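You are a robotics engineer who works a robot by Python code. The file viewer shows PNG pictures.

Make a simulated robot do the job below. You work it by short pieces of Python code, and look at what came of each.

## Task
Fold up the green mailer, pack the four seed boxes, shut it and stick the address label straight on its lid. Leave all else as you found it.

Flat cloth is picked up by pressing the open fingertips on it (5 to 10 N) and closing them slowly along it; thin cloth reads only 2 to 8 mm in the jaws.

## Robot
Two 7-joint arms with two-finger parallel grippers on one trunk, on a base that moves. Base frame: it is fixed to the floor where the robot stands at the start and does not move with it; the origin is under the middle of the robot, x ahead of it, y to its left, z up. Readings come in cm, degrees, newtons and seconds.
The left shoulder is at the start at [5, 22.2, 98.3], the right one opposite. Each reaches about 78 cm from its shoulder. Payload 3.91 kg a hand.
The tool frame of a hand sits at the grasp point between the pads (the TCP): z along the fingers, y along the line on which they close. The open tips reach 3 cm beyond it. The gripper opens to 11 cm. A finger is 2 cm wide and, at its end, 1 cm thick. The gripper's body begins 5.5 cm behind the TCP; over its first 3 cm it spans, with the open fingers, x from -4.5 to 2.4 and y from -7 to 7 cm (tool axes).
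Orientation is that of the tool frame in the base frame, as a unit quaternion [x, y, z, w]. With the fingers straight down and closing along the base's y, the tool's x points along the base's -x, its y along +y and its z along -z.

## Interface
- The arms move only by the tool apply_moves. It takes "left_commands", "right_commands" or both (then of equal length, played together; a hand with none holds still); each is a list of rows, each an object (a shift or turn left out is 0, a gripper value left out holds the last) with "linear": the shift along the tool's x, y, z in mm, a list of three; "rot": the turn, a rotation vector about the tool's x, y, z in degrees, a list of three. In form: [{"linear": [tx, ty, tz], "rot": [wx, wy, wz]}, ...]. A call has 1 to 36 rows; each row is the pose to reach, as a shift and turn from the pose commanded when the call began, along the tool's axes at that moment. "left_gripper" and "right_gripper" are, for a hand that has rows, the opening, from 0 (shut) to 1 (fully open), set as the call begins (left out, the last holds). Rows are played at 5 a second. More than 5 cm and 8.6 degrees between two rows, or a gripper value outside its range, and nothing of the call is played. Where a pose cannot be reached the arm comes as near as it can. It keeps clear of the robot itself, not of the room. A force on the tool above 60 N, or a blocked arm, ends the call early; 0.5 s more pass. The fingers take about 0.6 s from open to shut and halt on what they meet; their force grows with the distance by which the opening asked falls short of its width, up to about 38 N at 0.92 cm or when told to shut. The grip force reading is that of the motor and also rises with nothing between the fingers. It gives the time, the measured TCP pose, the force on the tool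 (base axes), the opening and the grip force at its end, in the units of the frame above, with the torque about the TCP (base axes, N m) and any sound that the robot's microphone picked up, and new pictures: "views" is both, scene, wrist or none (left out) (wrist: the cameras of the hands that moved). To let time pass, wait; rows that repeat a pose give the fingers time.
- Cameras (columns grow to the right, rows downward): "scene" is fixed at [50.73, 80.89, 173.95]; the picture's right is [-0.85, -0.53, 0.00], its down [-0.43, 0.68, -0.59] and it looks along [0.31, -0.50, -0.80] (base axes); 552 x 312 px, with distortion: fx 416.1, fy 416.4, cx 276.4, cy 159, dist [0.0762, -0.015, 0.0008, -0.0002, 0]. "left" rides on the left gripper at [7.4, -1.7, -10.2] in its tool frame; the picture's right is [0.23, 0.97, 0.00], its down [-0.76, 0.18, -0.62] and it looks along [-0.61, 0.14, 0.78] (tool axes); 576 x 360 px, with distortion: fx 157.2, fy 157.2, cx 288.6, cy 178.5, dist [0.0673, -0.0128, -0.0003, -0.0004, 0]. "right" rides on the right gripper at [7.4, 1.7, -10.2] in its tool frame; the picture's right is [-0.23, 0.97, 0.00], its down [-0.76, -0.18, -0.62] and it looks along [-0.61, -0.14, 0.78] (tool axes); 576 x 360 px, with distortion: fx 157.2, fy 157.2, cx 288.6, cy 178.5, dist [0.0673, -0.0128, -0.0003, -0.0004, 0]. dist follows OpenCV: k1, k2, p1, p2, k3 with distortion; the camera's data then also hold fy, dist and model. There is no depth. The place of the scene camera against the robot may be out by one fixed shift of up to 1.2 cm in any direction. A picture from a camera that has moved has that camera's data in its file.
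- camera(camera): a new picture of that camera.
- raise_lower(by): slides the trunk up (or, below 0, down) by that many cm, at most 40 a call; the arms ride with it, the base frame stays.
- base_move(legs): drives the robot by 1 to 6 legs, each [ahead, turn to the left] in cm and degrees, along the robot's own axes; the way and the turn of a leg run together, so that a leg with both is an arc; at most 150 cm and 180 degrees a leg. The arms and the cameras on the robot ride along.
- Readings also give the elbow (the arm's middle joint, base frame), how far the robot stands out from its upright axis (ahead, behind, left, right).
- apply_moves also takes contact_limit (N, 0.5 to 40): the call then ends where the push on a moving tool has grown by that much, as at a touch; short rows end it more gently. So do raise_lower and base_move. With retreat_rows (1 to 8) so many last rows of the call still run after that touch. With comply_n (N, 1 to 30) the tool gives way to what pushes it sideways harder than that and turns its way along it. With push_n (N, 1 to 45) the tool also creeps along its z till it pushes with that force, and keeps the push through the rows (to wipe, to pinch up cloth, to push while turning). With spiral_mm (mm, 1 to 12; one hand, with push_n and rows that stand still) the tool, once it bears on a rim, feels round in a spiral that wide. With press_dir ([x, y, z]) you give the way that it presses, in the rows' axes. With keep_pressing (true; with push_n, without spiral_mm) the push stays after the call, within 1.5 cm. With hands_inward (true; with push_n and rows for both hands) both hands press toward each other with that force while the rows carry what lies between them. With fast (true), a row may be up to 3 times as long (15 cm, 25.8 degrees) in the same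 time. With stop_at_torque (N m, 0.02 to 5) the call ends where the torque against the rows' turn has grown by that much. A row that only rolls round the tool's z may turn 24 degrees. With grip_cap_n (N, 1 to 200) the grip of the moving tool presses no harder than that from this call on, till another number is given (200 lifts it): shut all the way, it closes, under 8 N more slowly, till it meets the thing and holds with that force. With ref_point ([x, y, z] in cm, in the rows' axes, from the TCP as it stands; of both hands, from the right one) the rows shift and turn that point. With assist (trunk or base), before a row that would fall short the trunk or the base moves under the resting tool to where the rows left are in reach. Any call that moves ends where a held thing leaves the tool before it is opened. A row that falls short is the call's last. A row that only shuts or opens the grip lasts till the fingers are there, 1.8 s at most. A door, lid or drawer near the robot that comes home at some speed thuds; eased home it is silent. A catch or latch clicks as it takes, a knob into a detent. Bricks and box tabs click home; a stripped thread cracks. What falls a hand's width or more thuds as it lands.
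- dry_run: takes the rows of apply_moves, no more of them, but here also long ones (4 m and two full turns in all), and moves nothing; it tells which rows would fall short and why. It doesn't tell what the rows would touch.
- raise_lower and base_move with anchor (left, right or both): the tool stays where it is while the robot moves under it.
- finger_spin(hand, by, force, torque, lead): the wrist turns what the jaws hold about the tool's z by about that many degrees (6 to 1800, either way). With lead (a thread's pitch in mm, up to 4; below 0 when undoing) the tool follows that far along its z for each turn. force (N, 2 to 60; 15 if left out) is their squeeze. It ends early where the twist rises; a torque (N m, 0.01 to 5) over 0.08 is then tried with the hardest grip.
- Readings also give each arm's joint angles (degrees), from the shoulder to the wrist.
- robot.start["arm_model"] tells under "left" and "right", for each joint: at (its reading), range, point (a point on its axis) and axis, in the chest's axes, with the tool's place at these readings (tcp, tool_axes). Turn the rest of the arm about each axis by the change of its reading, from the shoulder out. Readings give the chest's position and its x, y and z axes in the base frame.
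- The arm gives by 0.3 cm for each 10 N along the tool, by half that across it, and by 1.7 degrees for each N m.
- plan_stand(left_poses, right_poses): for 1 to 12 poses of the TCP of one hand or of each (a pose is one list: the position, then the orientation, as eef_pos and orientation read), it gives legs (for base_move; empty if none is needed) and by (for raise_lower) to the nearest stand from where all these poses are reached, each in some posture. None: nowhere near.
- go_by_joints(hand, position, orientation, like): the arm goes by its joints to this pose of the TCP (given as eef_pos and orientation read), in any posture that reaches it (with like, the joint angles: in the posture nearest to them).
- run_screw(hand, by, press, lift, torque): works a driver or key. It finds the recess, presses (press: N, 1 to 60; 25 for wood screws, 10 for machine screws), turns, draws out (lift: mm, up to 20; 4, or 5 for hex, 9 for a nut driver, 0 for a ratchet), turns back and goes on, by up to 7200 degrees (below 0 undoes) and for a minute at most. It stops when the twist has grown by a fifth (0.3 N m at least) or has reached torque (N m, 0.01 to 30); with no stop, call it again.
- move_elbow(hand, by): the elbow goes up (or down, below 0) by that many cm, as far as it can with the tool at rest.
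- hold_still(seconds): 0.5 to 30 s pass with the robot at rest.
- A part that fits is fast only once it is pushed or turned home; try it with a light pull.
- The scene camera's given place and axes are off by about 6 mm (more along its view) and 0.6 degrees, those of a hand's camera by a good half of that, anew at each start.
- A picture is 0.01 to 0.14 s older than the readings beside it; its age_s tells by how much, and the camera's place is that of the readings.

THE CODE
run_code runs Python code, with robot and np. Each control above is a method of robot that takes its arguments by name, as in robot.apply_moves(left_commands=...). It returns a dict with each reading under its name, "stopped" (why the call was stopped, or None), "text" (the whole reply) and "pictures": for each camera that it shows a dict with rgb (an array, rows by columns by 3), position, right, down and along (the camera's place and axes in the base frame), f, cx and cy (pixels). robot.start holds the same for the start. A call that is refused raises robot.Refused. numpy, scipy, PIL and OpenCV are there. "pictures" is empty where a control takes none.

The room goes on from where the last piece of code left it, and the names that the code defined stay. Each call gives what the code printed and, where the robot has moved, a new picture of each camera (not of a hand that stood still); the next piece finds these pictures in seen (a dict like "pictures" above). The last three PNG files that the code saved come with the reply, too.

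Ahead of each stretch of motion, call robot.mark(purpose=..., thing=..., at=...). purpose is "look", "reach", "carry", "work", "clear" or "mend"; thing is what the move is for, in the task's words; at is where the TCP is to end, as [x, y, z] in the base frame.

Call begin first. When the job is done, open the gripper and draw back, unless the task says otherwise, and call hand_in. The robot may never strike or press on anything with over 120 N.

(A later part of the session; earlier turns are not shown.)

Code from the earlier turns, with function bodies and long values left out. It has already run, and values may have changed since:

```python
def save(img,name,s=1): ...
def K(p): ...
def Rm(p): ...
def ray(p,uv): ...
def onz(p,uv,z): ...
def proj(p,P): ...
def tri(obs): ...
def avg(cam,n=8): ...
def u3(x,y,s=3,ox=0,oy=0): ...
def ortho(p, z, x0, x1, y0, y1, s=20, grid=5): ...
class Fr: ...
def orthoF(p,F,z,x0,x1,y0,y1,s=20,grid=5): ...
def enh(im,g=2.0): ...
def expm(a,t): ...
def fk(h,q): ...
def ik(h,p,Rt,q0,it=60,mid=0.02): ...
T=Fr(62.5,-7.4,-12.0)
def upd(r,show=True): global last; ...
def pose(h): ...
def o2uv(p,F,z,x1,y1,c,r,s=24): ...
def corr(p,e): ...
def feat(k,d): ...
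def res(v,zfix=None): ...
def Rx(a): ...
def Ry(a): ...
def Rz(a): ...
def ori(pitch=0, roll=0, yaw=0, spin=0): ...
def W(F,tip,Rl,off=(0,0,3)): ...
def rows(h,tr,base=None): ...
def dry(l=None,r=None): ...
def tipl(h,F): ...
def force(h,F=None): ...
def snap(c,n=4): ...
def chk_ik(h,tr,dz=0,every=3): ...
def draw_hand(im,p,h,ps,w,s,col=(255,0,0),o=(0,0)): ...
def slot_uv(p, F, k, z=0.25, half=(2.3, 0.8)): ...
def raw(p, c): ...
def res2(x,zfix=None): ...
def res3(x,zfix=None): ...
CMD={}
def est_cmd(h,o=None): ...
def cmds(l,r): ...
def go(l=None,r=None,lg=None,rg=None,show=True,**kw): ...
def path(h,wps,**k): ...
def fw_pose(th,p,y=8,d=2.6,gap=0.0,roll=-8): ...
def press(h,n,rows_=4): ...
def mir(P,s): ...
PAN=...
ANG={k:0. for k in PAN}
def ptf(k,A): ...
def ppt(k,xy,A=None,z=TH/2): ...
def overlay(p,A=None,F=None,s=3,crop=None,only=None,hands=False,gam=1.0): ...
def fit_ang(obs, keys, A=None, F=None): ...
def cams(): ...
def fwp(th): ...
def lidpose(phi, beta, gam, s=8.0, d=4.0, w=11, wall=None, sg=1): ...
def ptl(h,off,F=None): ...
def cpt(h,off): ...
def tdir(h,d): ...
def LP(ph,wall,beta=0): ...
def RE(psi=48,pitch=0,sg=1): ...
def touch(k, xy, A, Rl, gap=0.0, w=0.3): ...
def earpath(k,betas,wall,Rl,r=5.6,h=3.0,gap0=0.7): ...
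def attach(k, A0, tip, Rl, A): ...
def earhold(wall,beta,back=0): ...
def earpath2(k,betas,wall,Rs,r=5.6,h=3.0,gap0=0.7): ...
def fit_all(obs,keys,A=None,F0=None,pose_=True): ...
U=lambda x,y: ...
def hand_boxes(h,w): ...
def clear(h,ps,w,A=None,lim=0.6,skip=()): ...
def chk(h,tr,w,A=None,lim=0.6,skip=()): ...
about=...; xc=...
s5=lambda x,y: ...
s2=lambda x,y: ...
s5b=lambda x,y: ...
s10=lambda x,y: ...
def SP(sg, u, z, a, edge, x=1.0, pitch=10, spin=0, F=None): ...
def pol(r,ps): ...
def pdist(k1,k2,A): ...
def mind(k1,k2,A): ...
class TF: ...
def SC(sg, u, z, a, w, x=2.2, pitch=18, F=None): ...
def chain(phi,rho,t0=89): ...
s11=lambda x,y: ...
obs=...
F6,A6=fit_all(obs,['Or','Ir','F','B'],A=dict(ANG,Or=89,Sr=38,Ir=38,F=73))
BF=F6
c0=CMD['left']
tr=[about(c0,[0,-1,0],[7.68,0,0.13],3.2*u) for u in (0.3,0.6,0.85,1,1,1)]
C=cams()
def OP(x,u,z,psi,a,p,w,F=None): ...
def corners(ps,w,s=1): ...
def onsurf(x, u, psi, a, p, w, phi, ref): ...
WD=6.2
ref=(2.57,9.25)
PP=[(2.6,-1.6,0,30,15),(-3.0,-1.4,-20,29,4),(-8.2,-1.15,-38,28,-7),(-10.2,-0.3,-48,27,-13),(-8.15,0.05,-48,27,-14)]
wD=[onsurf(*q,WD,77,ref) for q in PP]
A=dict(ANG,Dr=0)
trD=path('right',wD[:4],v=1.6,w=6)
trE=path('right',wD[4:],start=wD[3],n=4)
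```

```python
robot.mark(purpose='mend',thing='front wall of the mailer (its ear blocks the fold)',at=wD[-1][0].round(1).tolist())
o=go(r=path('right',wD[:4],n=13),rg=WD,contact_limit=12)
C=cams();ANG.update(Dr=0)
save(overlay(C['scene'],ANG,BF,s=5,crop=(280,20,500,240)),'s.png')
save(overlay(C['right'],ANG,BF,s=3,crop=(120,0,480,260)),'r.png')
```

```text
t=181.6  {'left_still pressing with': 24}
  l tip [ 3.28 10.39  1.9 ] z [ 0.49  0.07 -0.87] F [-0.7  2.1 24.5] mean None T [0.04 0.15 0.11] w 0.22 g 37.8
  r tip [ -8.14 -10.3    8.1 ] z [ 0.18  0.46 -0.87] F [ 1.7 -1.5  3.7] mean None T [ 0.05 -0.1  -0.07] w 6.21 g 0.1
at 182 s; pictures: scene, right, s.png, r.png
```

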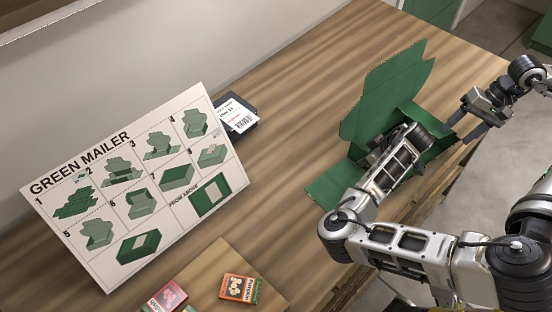

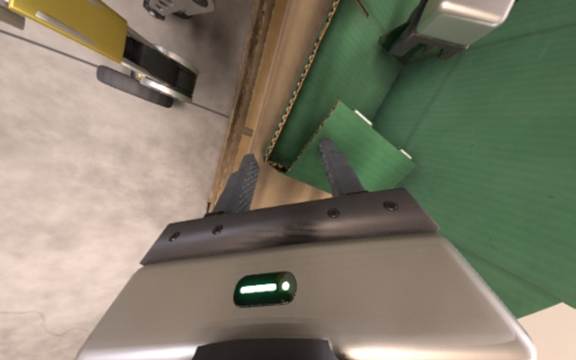

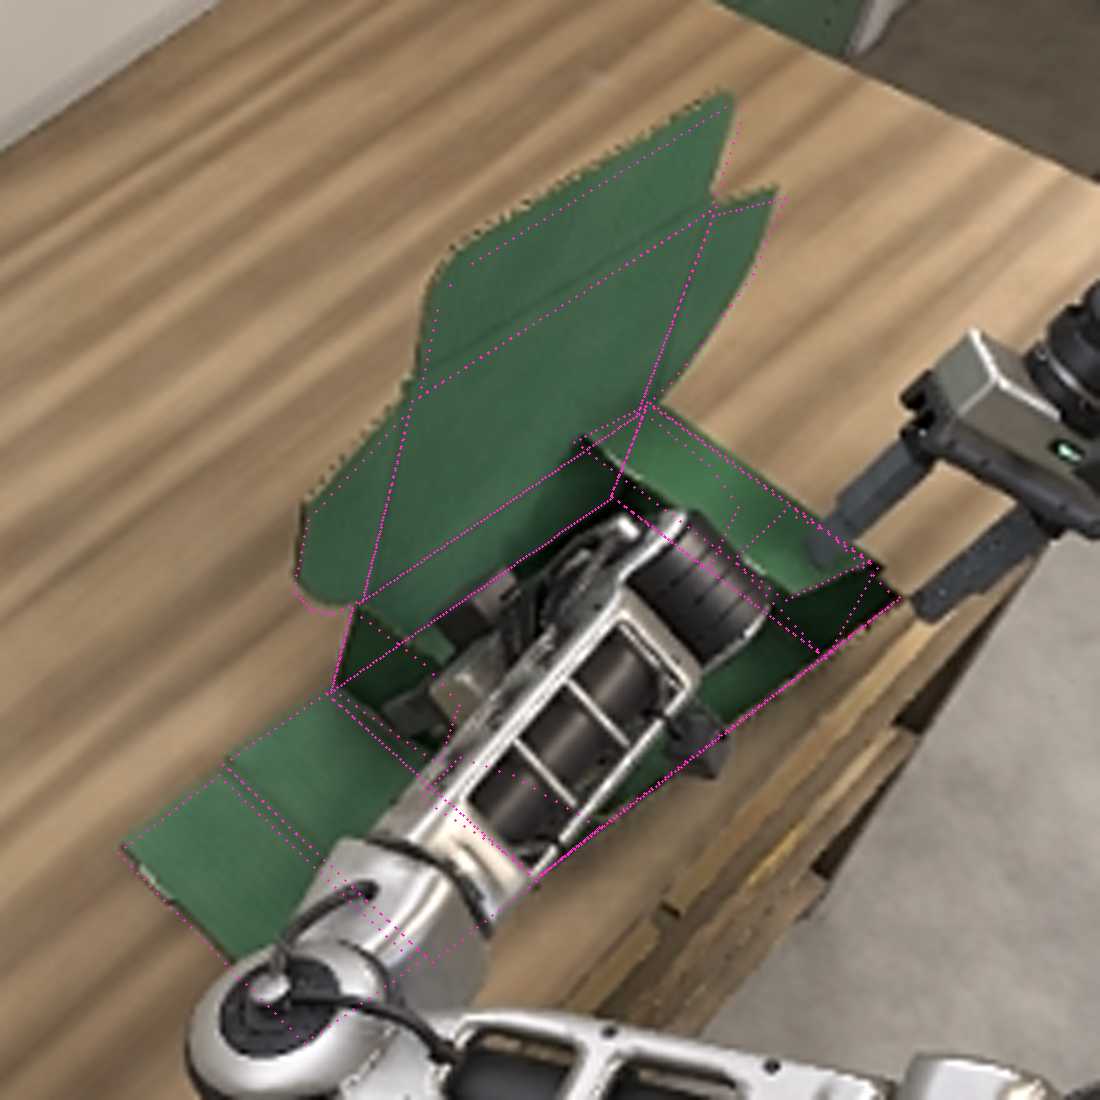

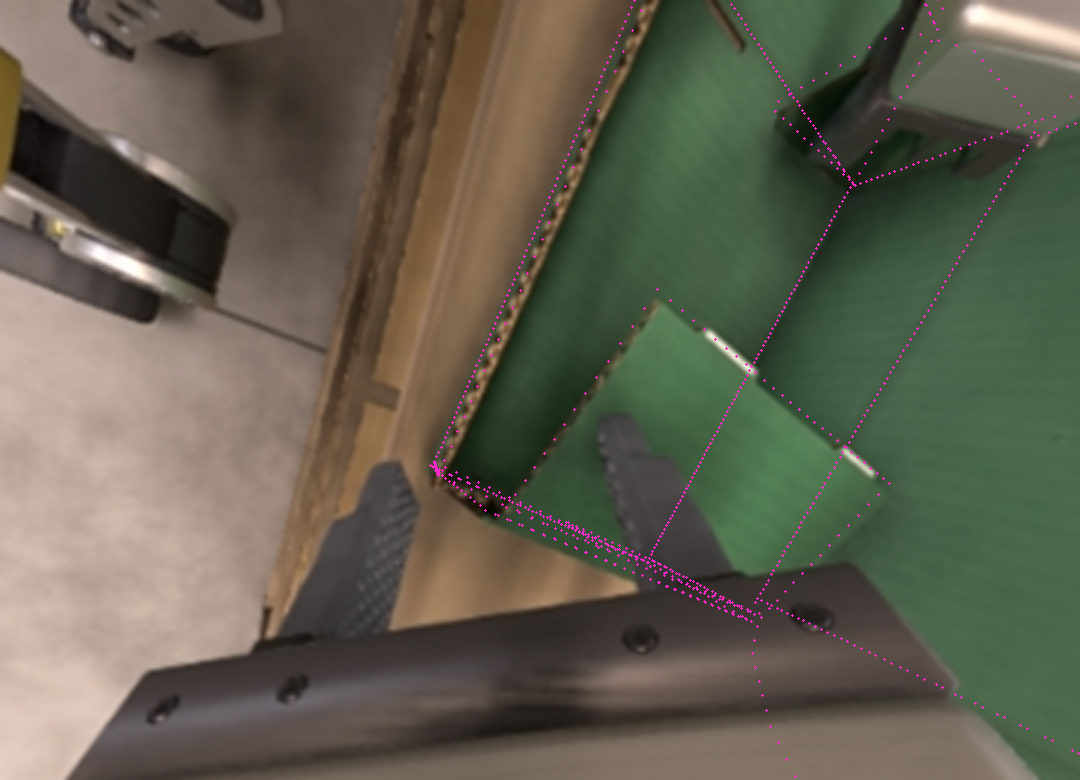

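```python
s3=lambda x,y:u3(x,y,3,120,0)
obs=[(C['scene'],'Ir',(7.07,-27.73),s5b(582,434)),(C['scene'],'Ir',(-7.07,-27.73),s5b(790,597)),(C['scene'],'Il',(7.07,27.73),s5b(118,846)),
(C['scene'],'Or',(-7.8,-19.5),s5b(884,563)),
(C['right'],'Ir',(-7.07,-27.73),s3(657,300)),(C['right'],'Ir',(7.07,-27.73),s3(884,487)),(C['right'],'F',(-15.36,-11.5),s3(440,480)),(C['right'],'F',[(-15.36,-11.5),(-15.36,11.5)],s3(600,115)),
(C['right'],'Ir',(-7.4,-20.2),s3(503,512)),(C['right'],'base',(-4,11.13),s3(722,18)),(C['right'],'base',[(7.68,-11.5),(7.68,11.5)],s3(790,305))]
F7,A7=fit_all(obs,['Or','Ir','F'])
save(overlay(C['right'],dict(ANG,**A7),F7,s=8,crop=(230,120,360,210)),'r.png')
```

```text
pose [ 0.09 -0.19 -0.37] {'Or': 88.2, 'Ir': 38.5, 'F': 75.3} res [-0.9  0.7 -0.4 -0.1 -0.1  0.2 -1.   0.5 -0.6 -0.4  0.5  1.2 -0.5 -0.2  0.4  0.2  0.2  0.4 -0.2 -0.  -0.9 -0.4]
at 182 s; pictures: r.png
```

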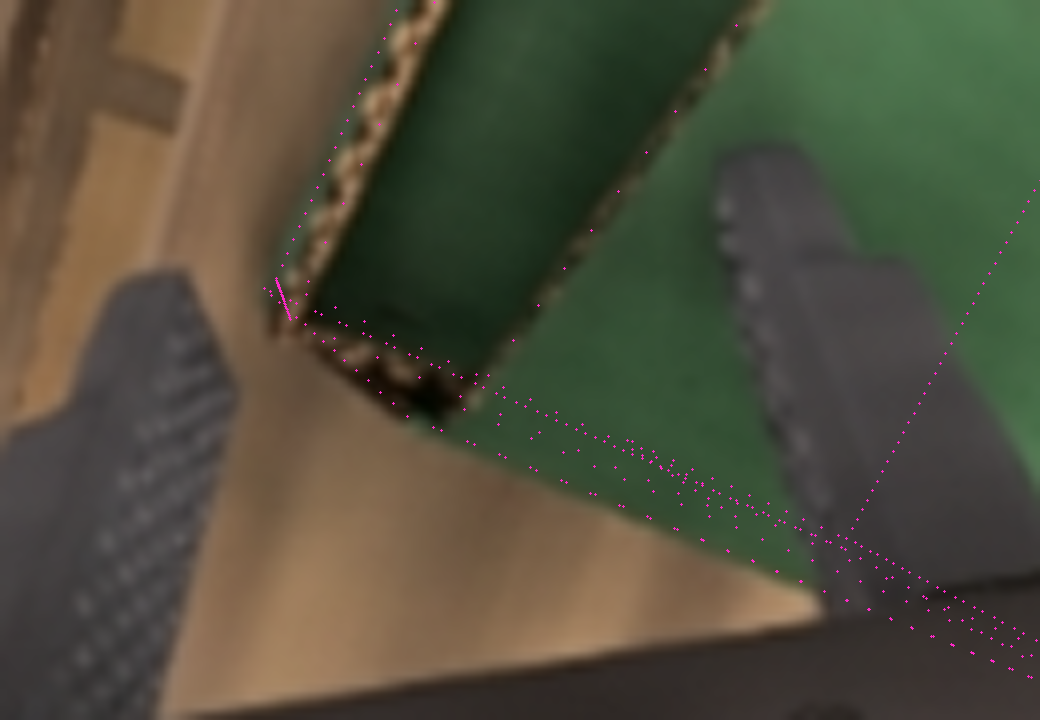

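```python
BF=F7;ANG.update(A7)
def onphi(x,u,psi,a,p,w,phi): return onsurf(x,u,psi,a,p,w,phi,tuple(chain(phi,3.0)))
wE=[onsurf(-8.05,0.0,-48,27,-14,WD,77,(2.75,9.27)),onphi(-8.02,0,-48,22,-14,WD,95),onphi(-8.02,0,-48,14,-14,WD,112),onphi(-8.02,0,-48,7,-13,WD,128)]
for ps,phi in zip(wE,(77,95,112,128)): print('O',corners(ps,WD,-1)[[0,2]].round(1).tolist(),'I',corners(ps,WD)[[0,2]].round(1).tolist(),clear('right',ps,WD,dict(ANG,F=88,Or=89,Sr=phi/2,Ir=phi/2),lim=0.6))
trE=path('right',wE[:1],n=4)+path('right',wE[1:],start=wE[0],n=9)
d=dry(r=trE)
if 'every row' in d['text']:
    robot.mark(purpose='work',thing='right inner wall of the mailer',at=wE[-1][0].round(1).tolist())
    o=go(r=trE,contact_limit=14)
    C=cams();ANG.update(F=87,Or=89,Sr=64,Ir=64)
    save(overlay(C['scene'],ANG,BF,s=5,crop=(280,20,500,240)),'s.png')
    save(overlay(C['right'],ANG,BF,s=4,crop=(170,40,430,240)),'r.png')
```

```text
O [[-7.3, -0.6, 6.5], [-8.8, 0.6, 7.0]] I [[-3.2, 3.0, 9.3], [-4.7, 4.3, 9.8]] ['F/tip 0.2', 'EFr/tip 0.2', 'Or/tip -0.0', 'Ir/tip 0.1']
O [[-7.3, -0.7, 6.0], [-8.7, 0.7, 6.4]] I [[-3.0, 3.2, 8.3], [-4.5, 4.5, 8.7]] ['F/tip 0.2', 'EFr/tip 0.2', 'Or/tip -0.0', 'Ir/tip 0.1']
O [[-7.3, -0.7, 5.8], [-8.7, 0.7, 6.3]] I [[-2.9, 3.3, 7.3], [-4.2, 4.7, 7.8]] ['F/tip 0.1', 'EFr/tip 0.1', 'Or/tip -0.0', 'Ir/tip -0.0']
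O [[-7.3, -0.7, 5.4], [-8.7, 0.7, 5.8]] I [[-2.8, 3.4, 6.1], [-4.1, 4.8, 6.6]] ['F/tip 0.2', 'EFr/tip 0.2', 'Or/tip -0.0', 'Sr/fin 0.5', 'Ir/tip 0.0']
dry: every row is in reach
t=184.7  {'left_still pressing with': 24}
  l tip [ 3.14 10.61  1.92] z [ 0.48  0.07 -0.87] F [ 1.8  1.5 23.9] mean None T [-0.02  0.34  0.08] w 0.22 g 37.4
  r tip [-5.87 -9.75  6.31] z [-0.07  0.24 -0.97] F [-2.1 -2.5  7.3] mean None T [-0.03  0.08  0.13] w 6.29 g 3.2
at 185 s; pictures: scene, right, s.png, r.png
```

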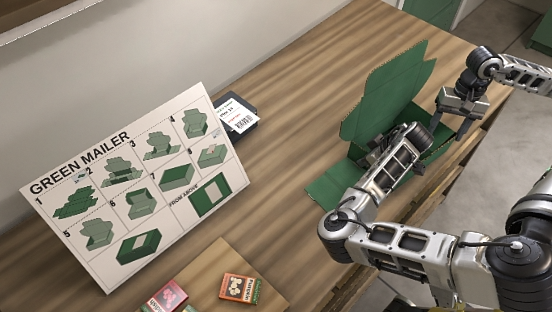

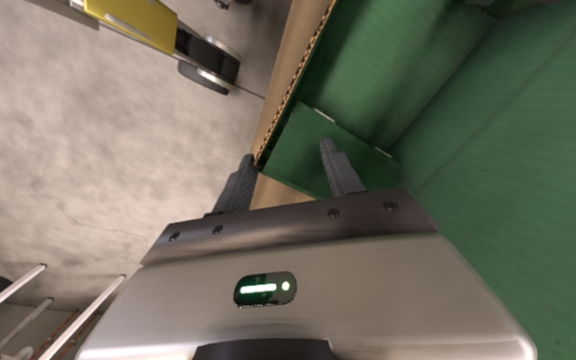

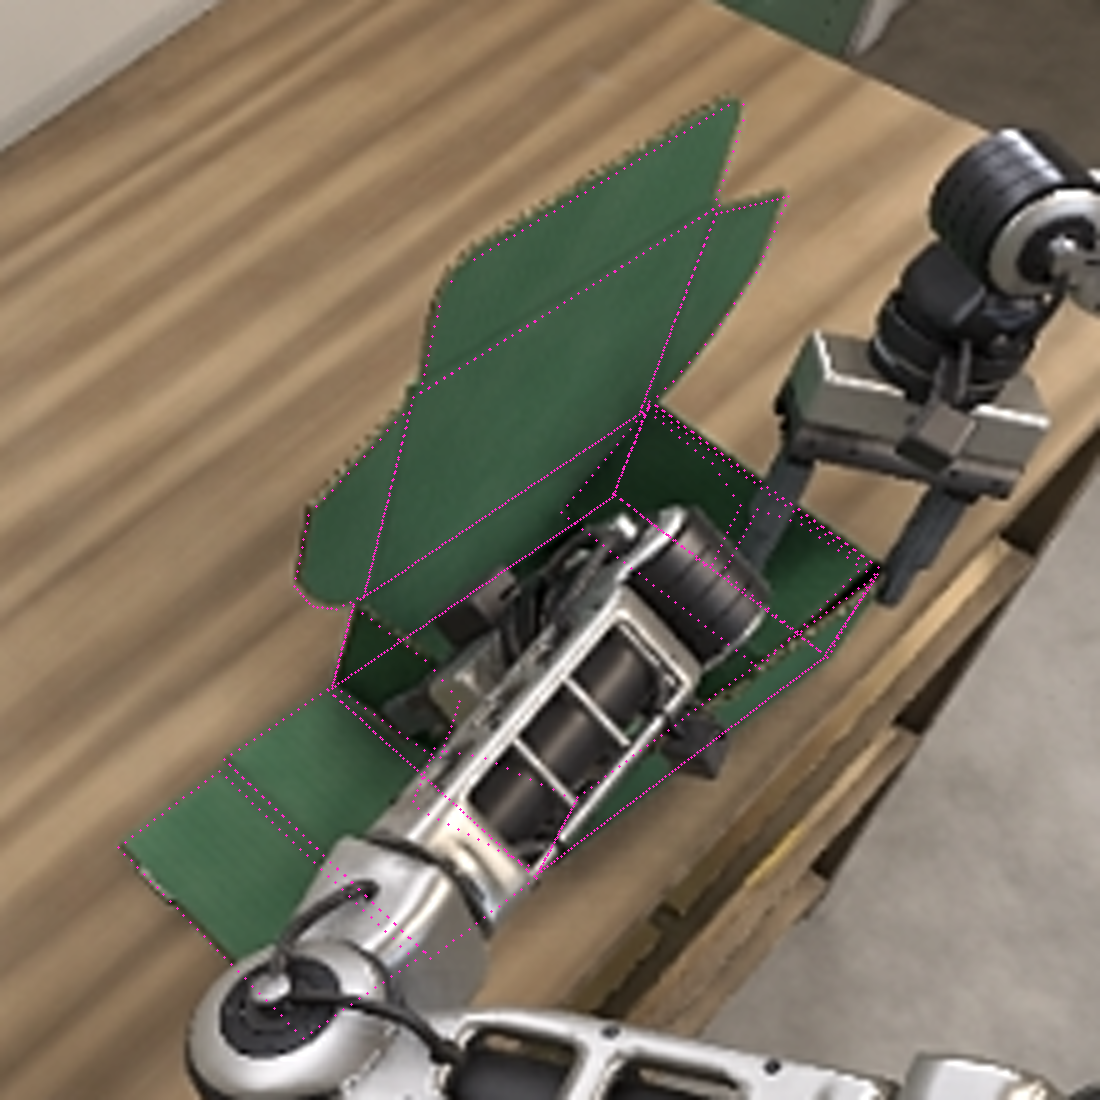

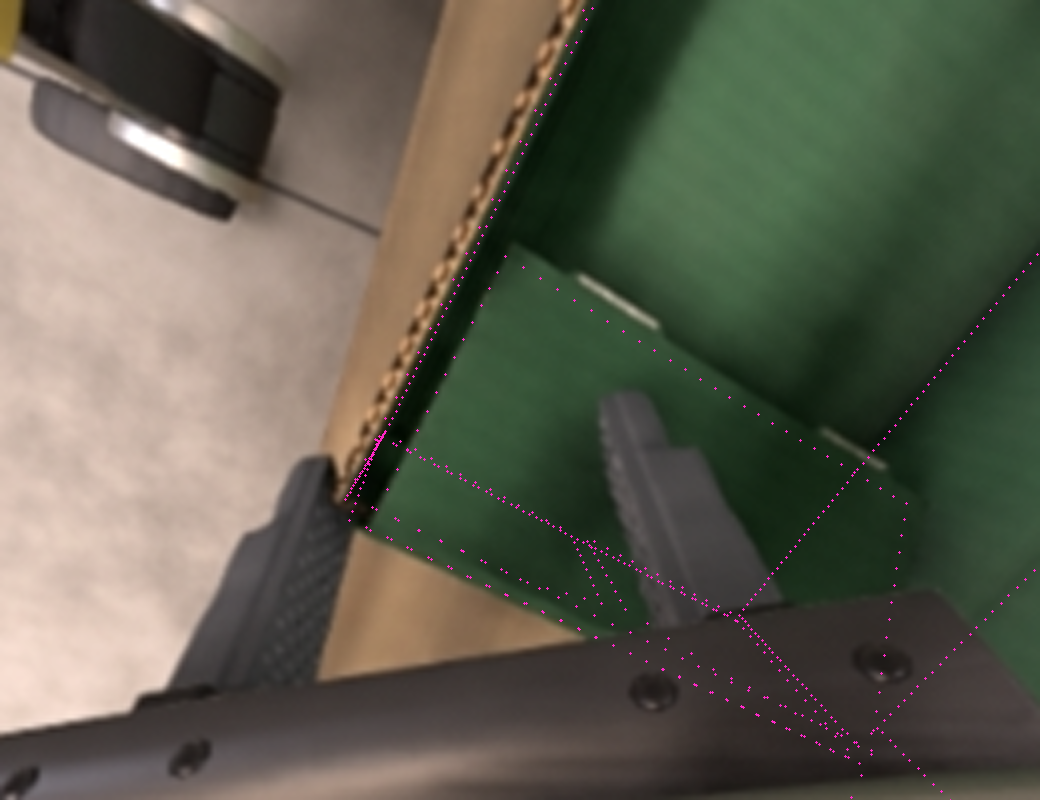

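```python
w1=4.2
a0=onphi(-8.02,0,-48,7,-13,WD,128);zO=corners(a0,WD,-1)[[0,2],2].mean()
r1=OP(-8.02,0,zO,-48,7,-13,w1)
r2=OP(-8.02,0,3.7,-45,2,-10,w1)
print('I',corners(r1,w1)[[0,2]].round(1).tolist(),corners(r2,w1)[[0,2]].round(1).tolist(),clear('right',r2,w1,dict(ANG,F=85,Or=89,Sr=79,Ir=79),lim=0.6))
tr=[r1]+path('right',[r2],start=r1,n=5)
robot.mark(purpose='work',thing='right inner wall of the mailer',at=r2[0].round(1).tolist())
o=go(r=tr,rg=w1,contact_limit=20)
C=cams();ANG.update(F=85,Or=89,Sr=79,Ir=79)
save(overlay(C['scene'],ANG,BF,s=5,crop=(280,20,500,240)),'s.png')
save(overlay(C['right'],ANG,BF,s=4,crop=(170,40,430,240),gam=0.7),'r.png')
```

```text
I [[-4.2, 2.1, 5.9], [-5.6, 3.5, 6.3]] [[-4.4, 2.3, 3.7], [-5.8, 3.7, 4.0]] ['F/fin -0.0', 'EFr/fin -0.0', 'Or/tip -0.0', 'Sr/fin 0.4', 'Ir/tip -0.1']
t=186.5  {'left_still pressing with': 24}
  l tip [ 3.31 10.96  1.84] z [ 0.49  0.08 -0.87] F [ 0.7  7.3 23.4] mean None T [0.08 0.25 0.31] w 0.22 g 38.1
  r tip [ -6.5  -10.     3.81] z [-0.1   0.15 -0.98] F [ 0.1  1.8 -0.3] mean None T [ 0.   -0.01  0.05] w 4.21 g 1.5
at 187 s; pictures: scene, right, s.png, r.png
```

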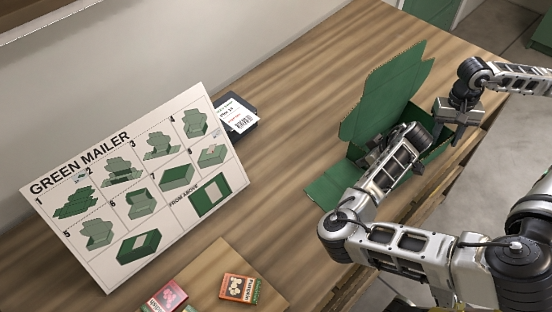

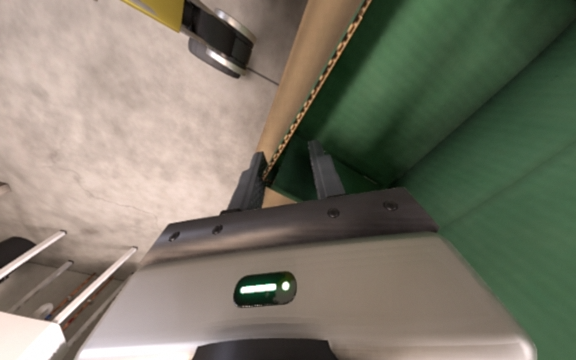

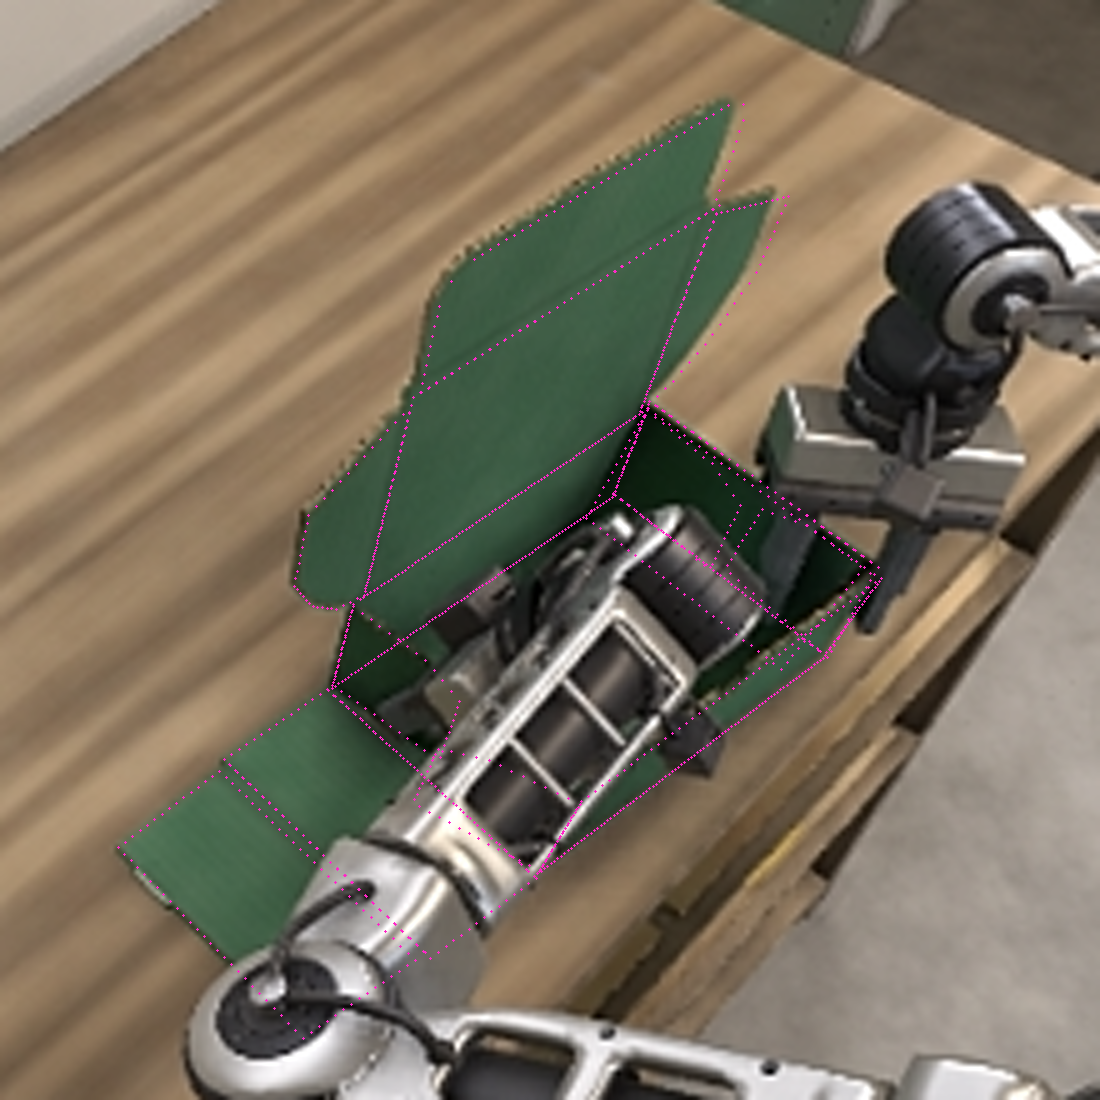

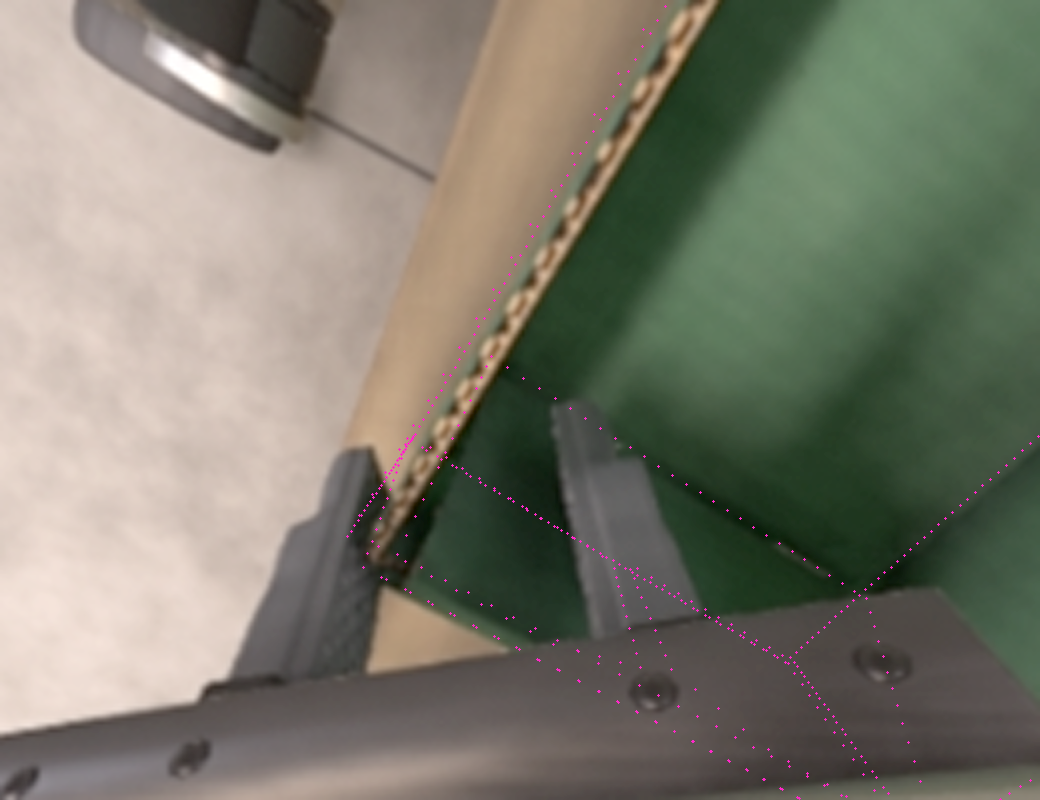

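```python
s4=lambda x,y:u3(x,y,4,170,40)
save(enh(C['right']['rgb'][110:210,230:400],2.2),'r.png',7)
obs=[(C['scene'],'Il',(7.07,27.73),s5b(116,846)),(C['scene'],'base',(7.68,11.6),s5b(333,688)),(C['scene'],'F',(-15.36,-11.5),s5b(868,572)),
(C['right'],'F',(-15.36,-11.5),s4(374,562)),(C['right'],'F',[(-15.36,-11.5),(-15.36,11.5)],s4(640,110)),(C['right'],'F',[(-15.36,-11.5),(-15.36,11.5)],s4(490,360)),
(C['right'],'Ir',[(-7,-27.73),(7,-27.73)],s4(740,525)),(C['right'],'base',[(7.68,-11.5),(7.68,11.5)],s4(960,505)),(C['right'],'Or',[(-7.8,-19.5),(7.8,-19.5)],s4(470,625))]
F8,A8=fit_all(obs,['Ir','F'])
print(tipl('left',F8))
```

```text
pose [ 0.04 -0.05  0.55] {'Ir': 80.2, 'F': 88.4} res [ 0.8  0.8 -0.4  0.1  1.  -0.5 -0.4 -1.3  0.4  0.3  0.4  0.2  0.   0.   0.4  0.4 -0.3  0.6]
[ 3.38 10.98  1.84]
at 187 s; pictures: r.png
```

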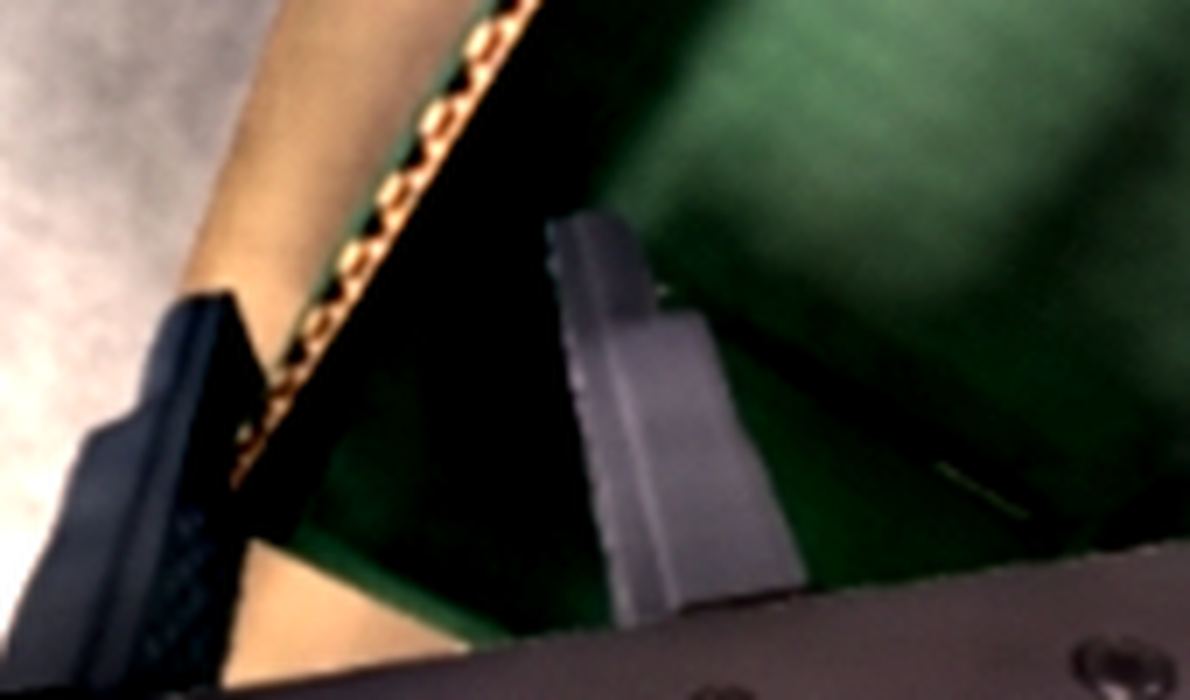

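```python
BF=F8;ANG.update(A8)
print(corners(pose('right'),4.2,-1)[[0,2]].mean(0))
w2=3.0
r1=OP(-8.0,-0.02,3.7,-45,2,-8,w2)
r2=OP(-7.92,-0.05,2.6,-43,0,2,w2)
print('I',corners(r1,w2)[[0,2]].round(1).tolist(),corners(r2,w2)[[0,2]].round(1).tolist(),clear('right',r2,w2,dict(ANG,Sr=87,Ir=87),lim=0.6))
tr=[r1]+path('right',[r2],start=r1,n=4)
d=dry(r=tr)
robot.mark(purpose='work',thing='right inner wall of the mailer',at=r2[0].round(1).tolist())
o=go(r=tr,rg=w2)
C=cams();ANG.update(Sr=86,Ir=86)
save(overlay(C['scene'],ANG,BF,s=5,crop=(280,20,500,240)),'s.png')
save(overlay(C['right'],ANG,BF,s=4,crop=(170,40,430,240),gam=0.6),'r.png')
```

```text
[-8.13  0.38  3.73]
I [[-5.2, 1.4, 3.7], [-6.6, 2.8, 3.9]] [[-5.1, 1.5, 2.6], [-6.6, 2.8, 2.6]] ['F/fin 0.1', 'EFr/fin 0.1', 'Or/fin -0.1', 'Sr/fin 0.2', 'Ir/tip 0.3']
dry: every row is in reach
t=187.8  {'left_still pressing with': 24}
  l tip [ 3.4  10.81  1.92] z [ 0.49  0.07 -0.87] F [ 0.5  4.7 24.3] mean None T [-0.01  0.25  0.23] w 0.22 g 37.9
  r tip [ -7.   -10.89   2.5 ] z [ 0.03 -0.02 -1.  ] F [-0.4  0.9  1.1] mean None T [ 0.03 -0.02  0.05] w 3.02 g 0.2
at 188 s; pictures: scene, right, s.png, r.png
```

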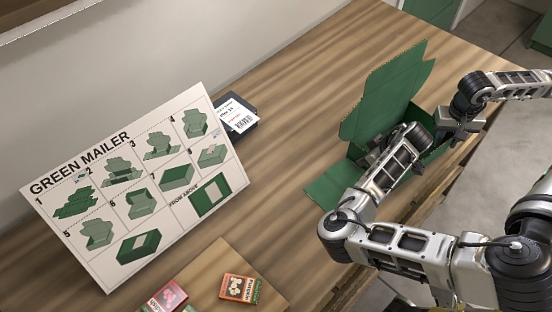

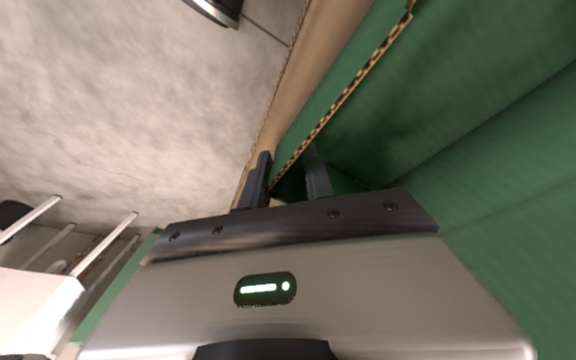

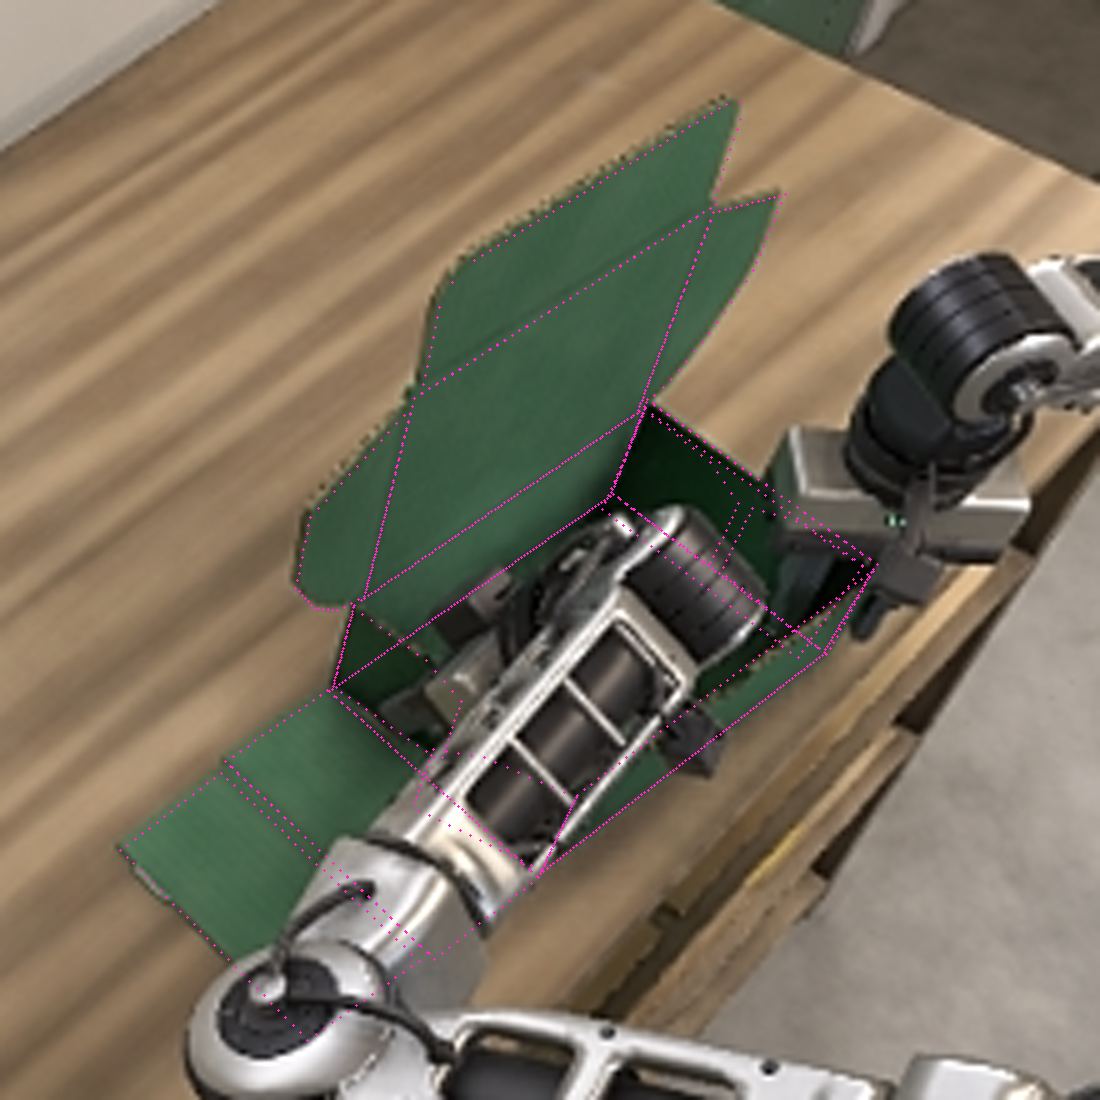

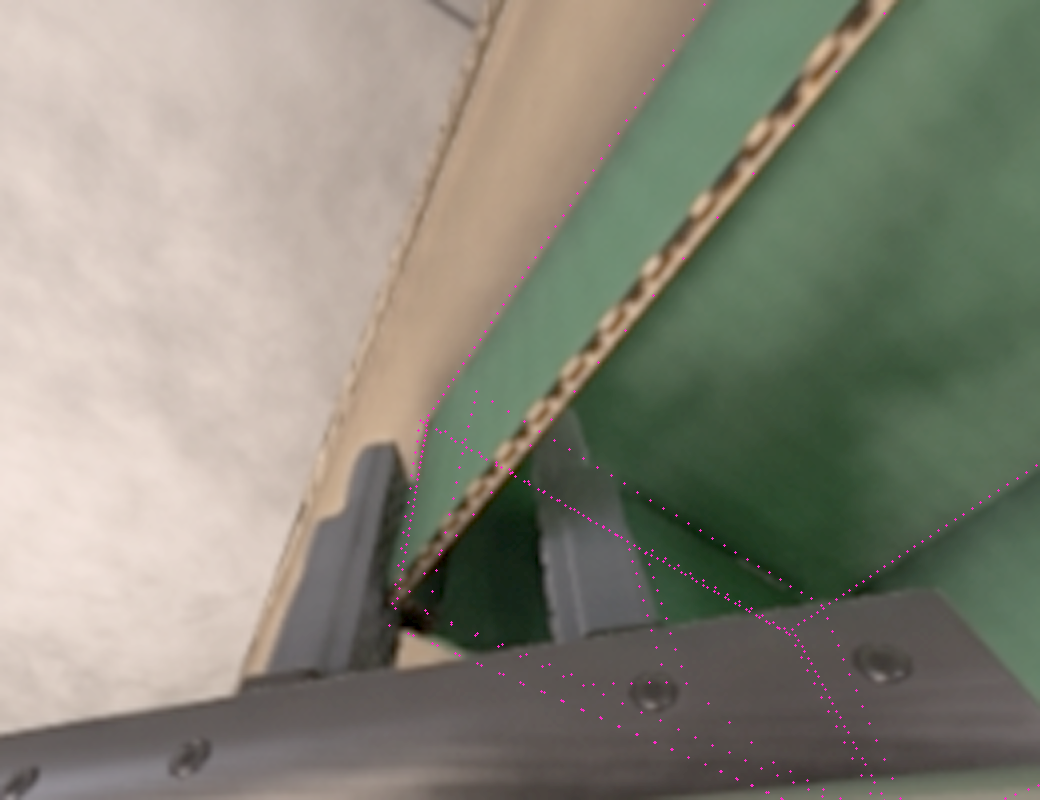

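```python
r1=OP(-7.92,-0.05,2.55,-43,0,2,2.05)
robot.mark(purpose='work',thing='right inner wall of the mailer',at=r1[0].round(1).tolist())
o=go(r=[r1]*4,rg=0,grip_cap_n=20)
C=cams();ANG.update(Sr=90,Ir=90,Or=90)
save(overlay(C['scene'],ANG,BF,s=5,crop=(280,20,500,240)),'s.png')
save(overlay(C['right'],ANG,BF,s=4,crop=(170,40,430,240),gam=0.6),'r.png')
save(overlay(C['left'],ANG,BF,s=5,crop=(0,0,200,180),gam=0.5),'l.png')
```

```text
t=188.8  {'left_still pressing with': 24}
  l tip [ 3.39 10.76  1.92] z [ 0.49  0.08 -0.87] F [ 2.1  4.  23.5] mean [ 1.65  4.05 23.96] T [0.04 0.27 0.16] w 0.22 g 38.1
  r tip [ -7.25 -11.     2.63] z [ 0.03 -0.02 -1.  ] F [-0.4  0.6  1.5] mean [-0.59  0.41  1.07] T [ 0.27 -0.07  0.22] w 2.06 g 14.2
at 189 s; pictures: scene, right, s.png, r.png, l.png
```

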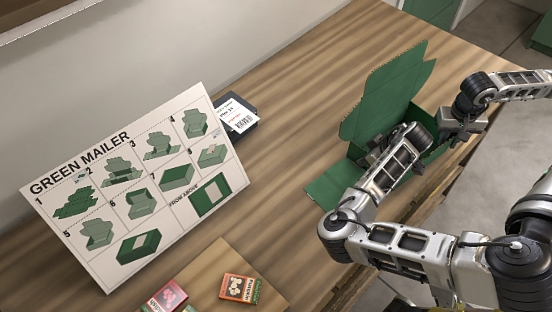

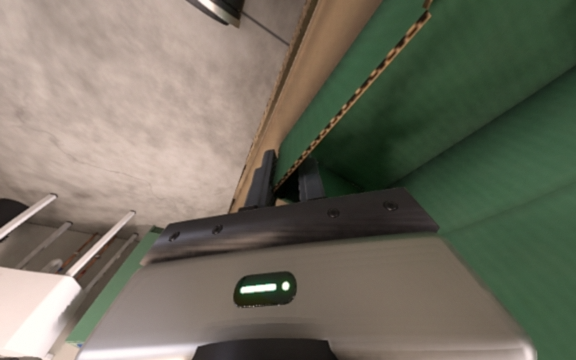

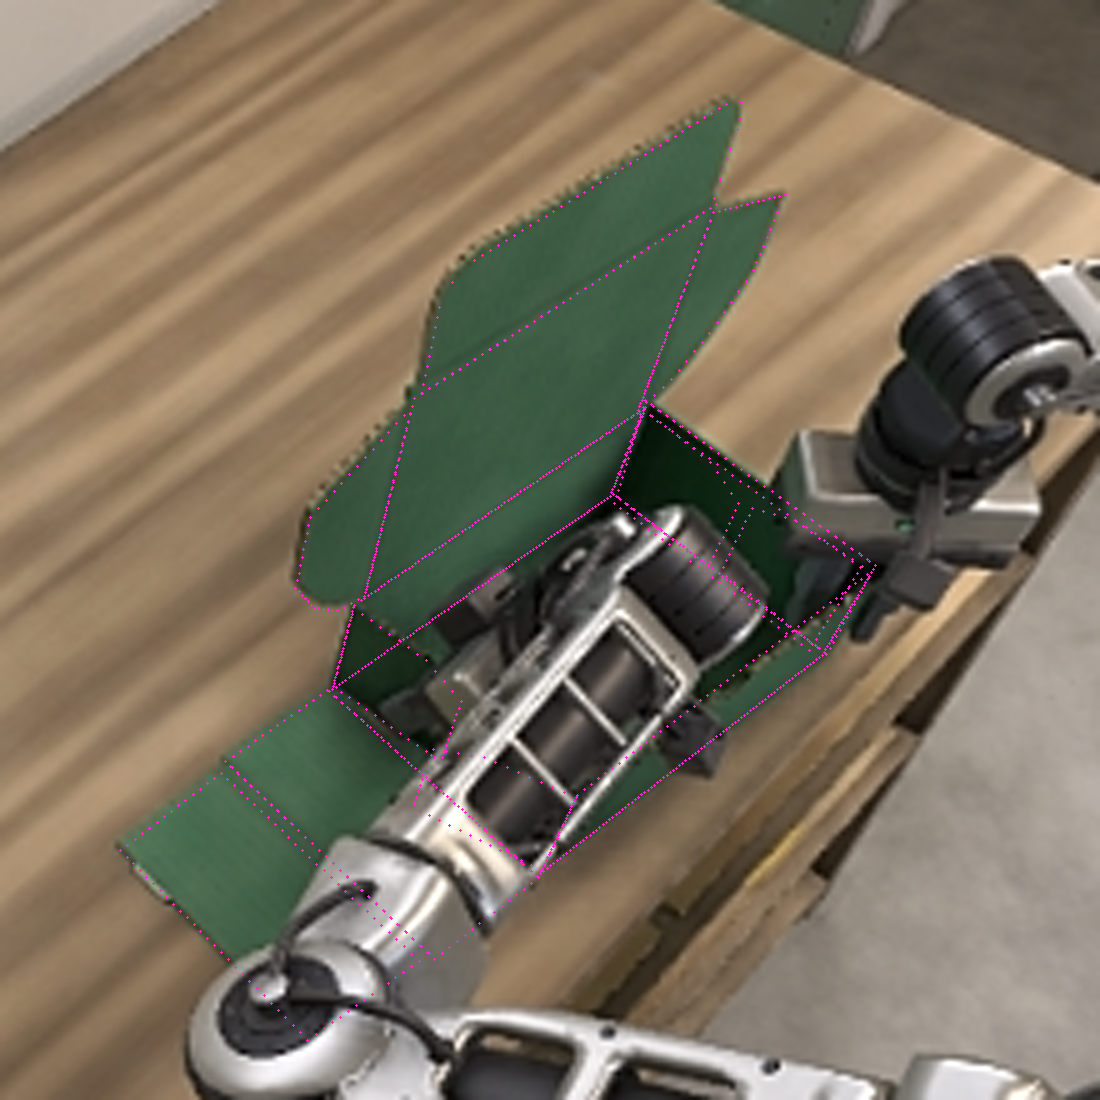

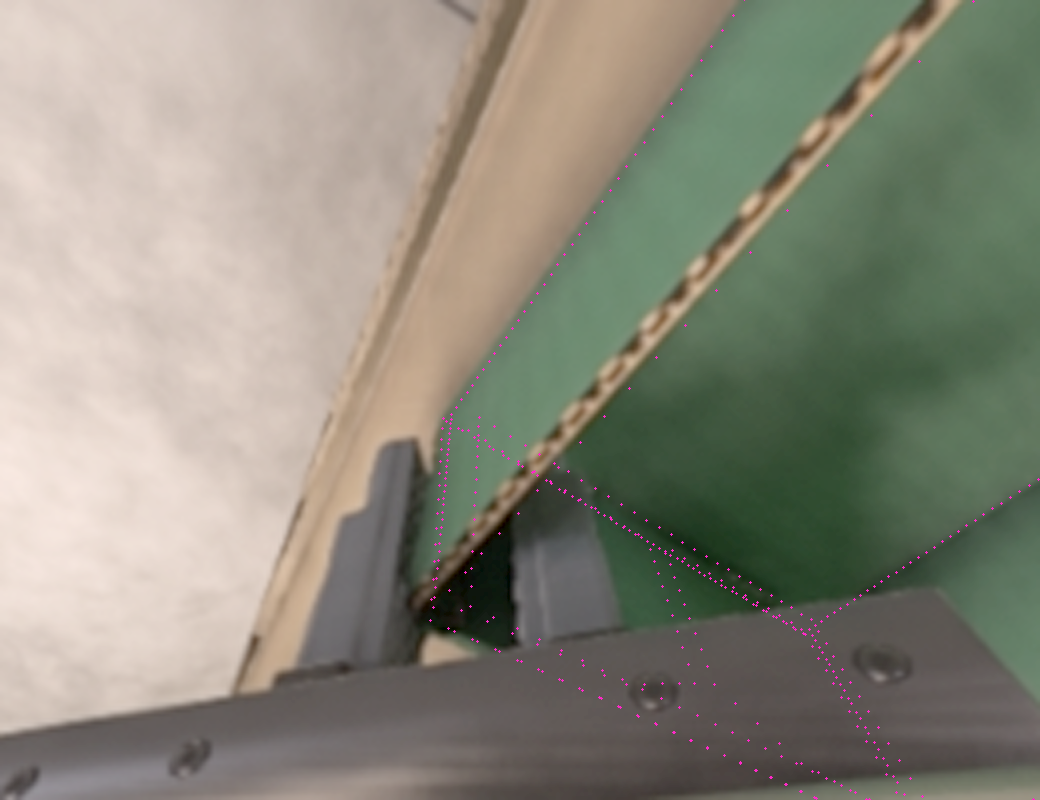

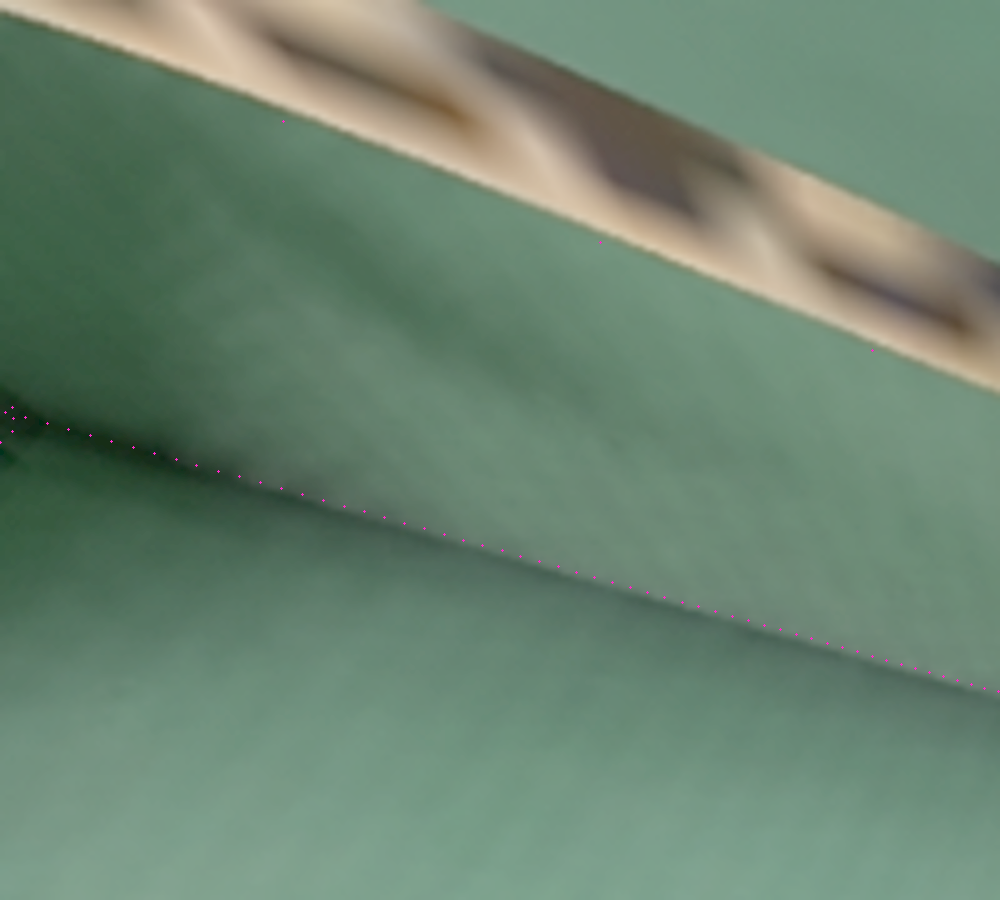

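```python
c=CMD['right']
tr=[(c[0]-[0,0,dz],c[1]) for dz in (0.0,0.2,0.4,0.6,0.8,1.0,1.2)]
robot.mark(purpose='work',thing='right inner wall of the mailer (tabs into slots)',at=tr[-1][0].round(1).tolist())
o=go(r=tr,contact_limit=35)
print([l for l in o['text'].split('\n') if 'sound' in l or 'click' in l or 'heard' in l])
C=cams()
save(overlay(C['right'],ANG,BF,s=4,crop=(170,40,430,240),gam=0.6),'r.png')
```

```text
t=191.2  {'left_still pressing with': 24}
  l tip [ 3.39 10.77  1.92] z [ 0.49  0.07 -0.87] F [ 3.5  3.2 23.2] mean None T [0.04 0.33 0.11] w 0.22 g 37.8
  r tip [ -7.48 -11.05   2.16] z [ 0.03 -0.02 -1.  ] F [-6.4  1.7 17.9] mean None T [ 0.15 -0.03  0.16] w 1.77 g 17.7
[]
at 191 s; pictures: scene, right, r.png
```

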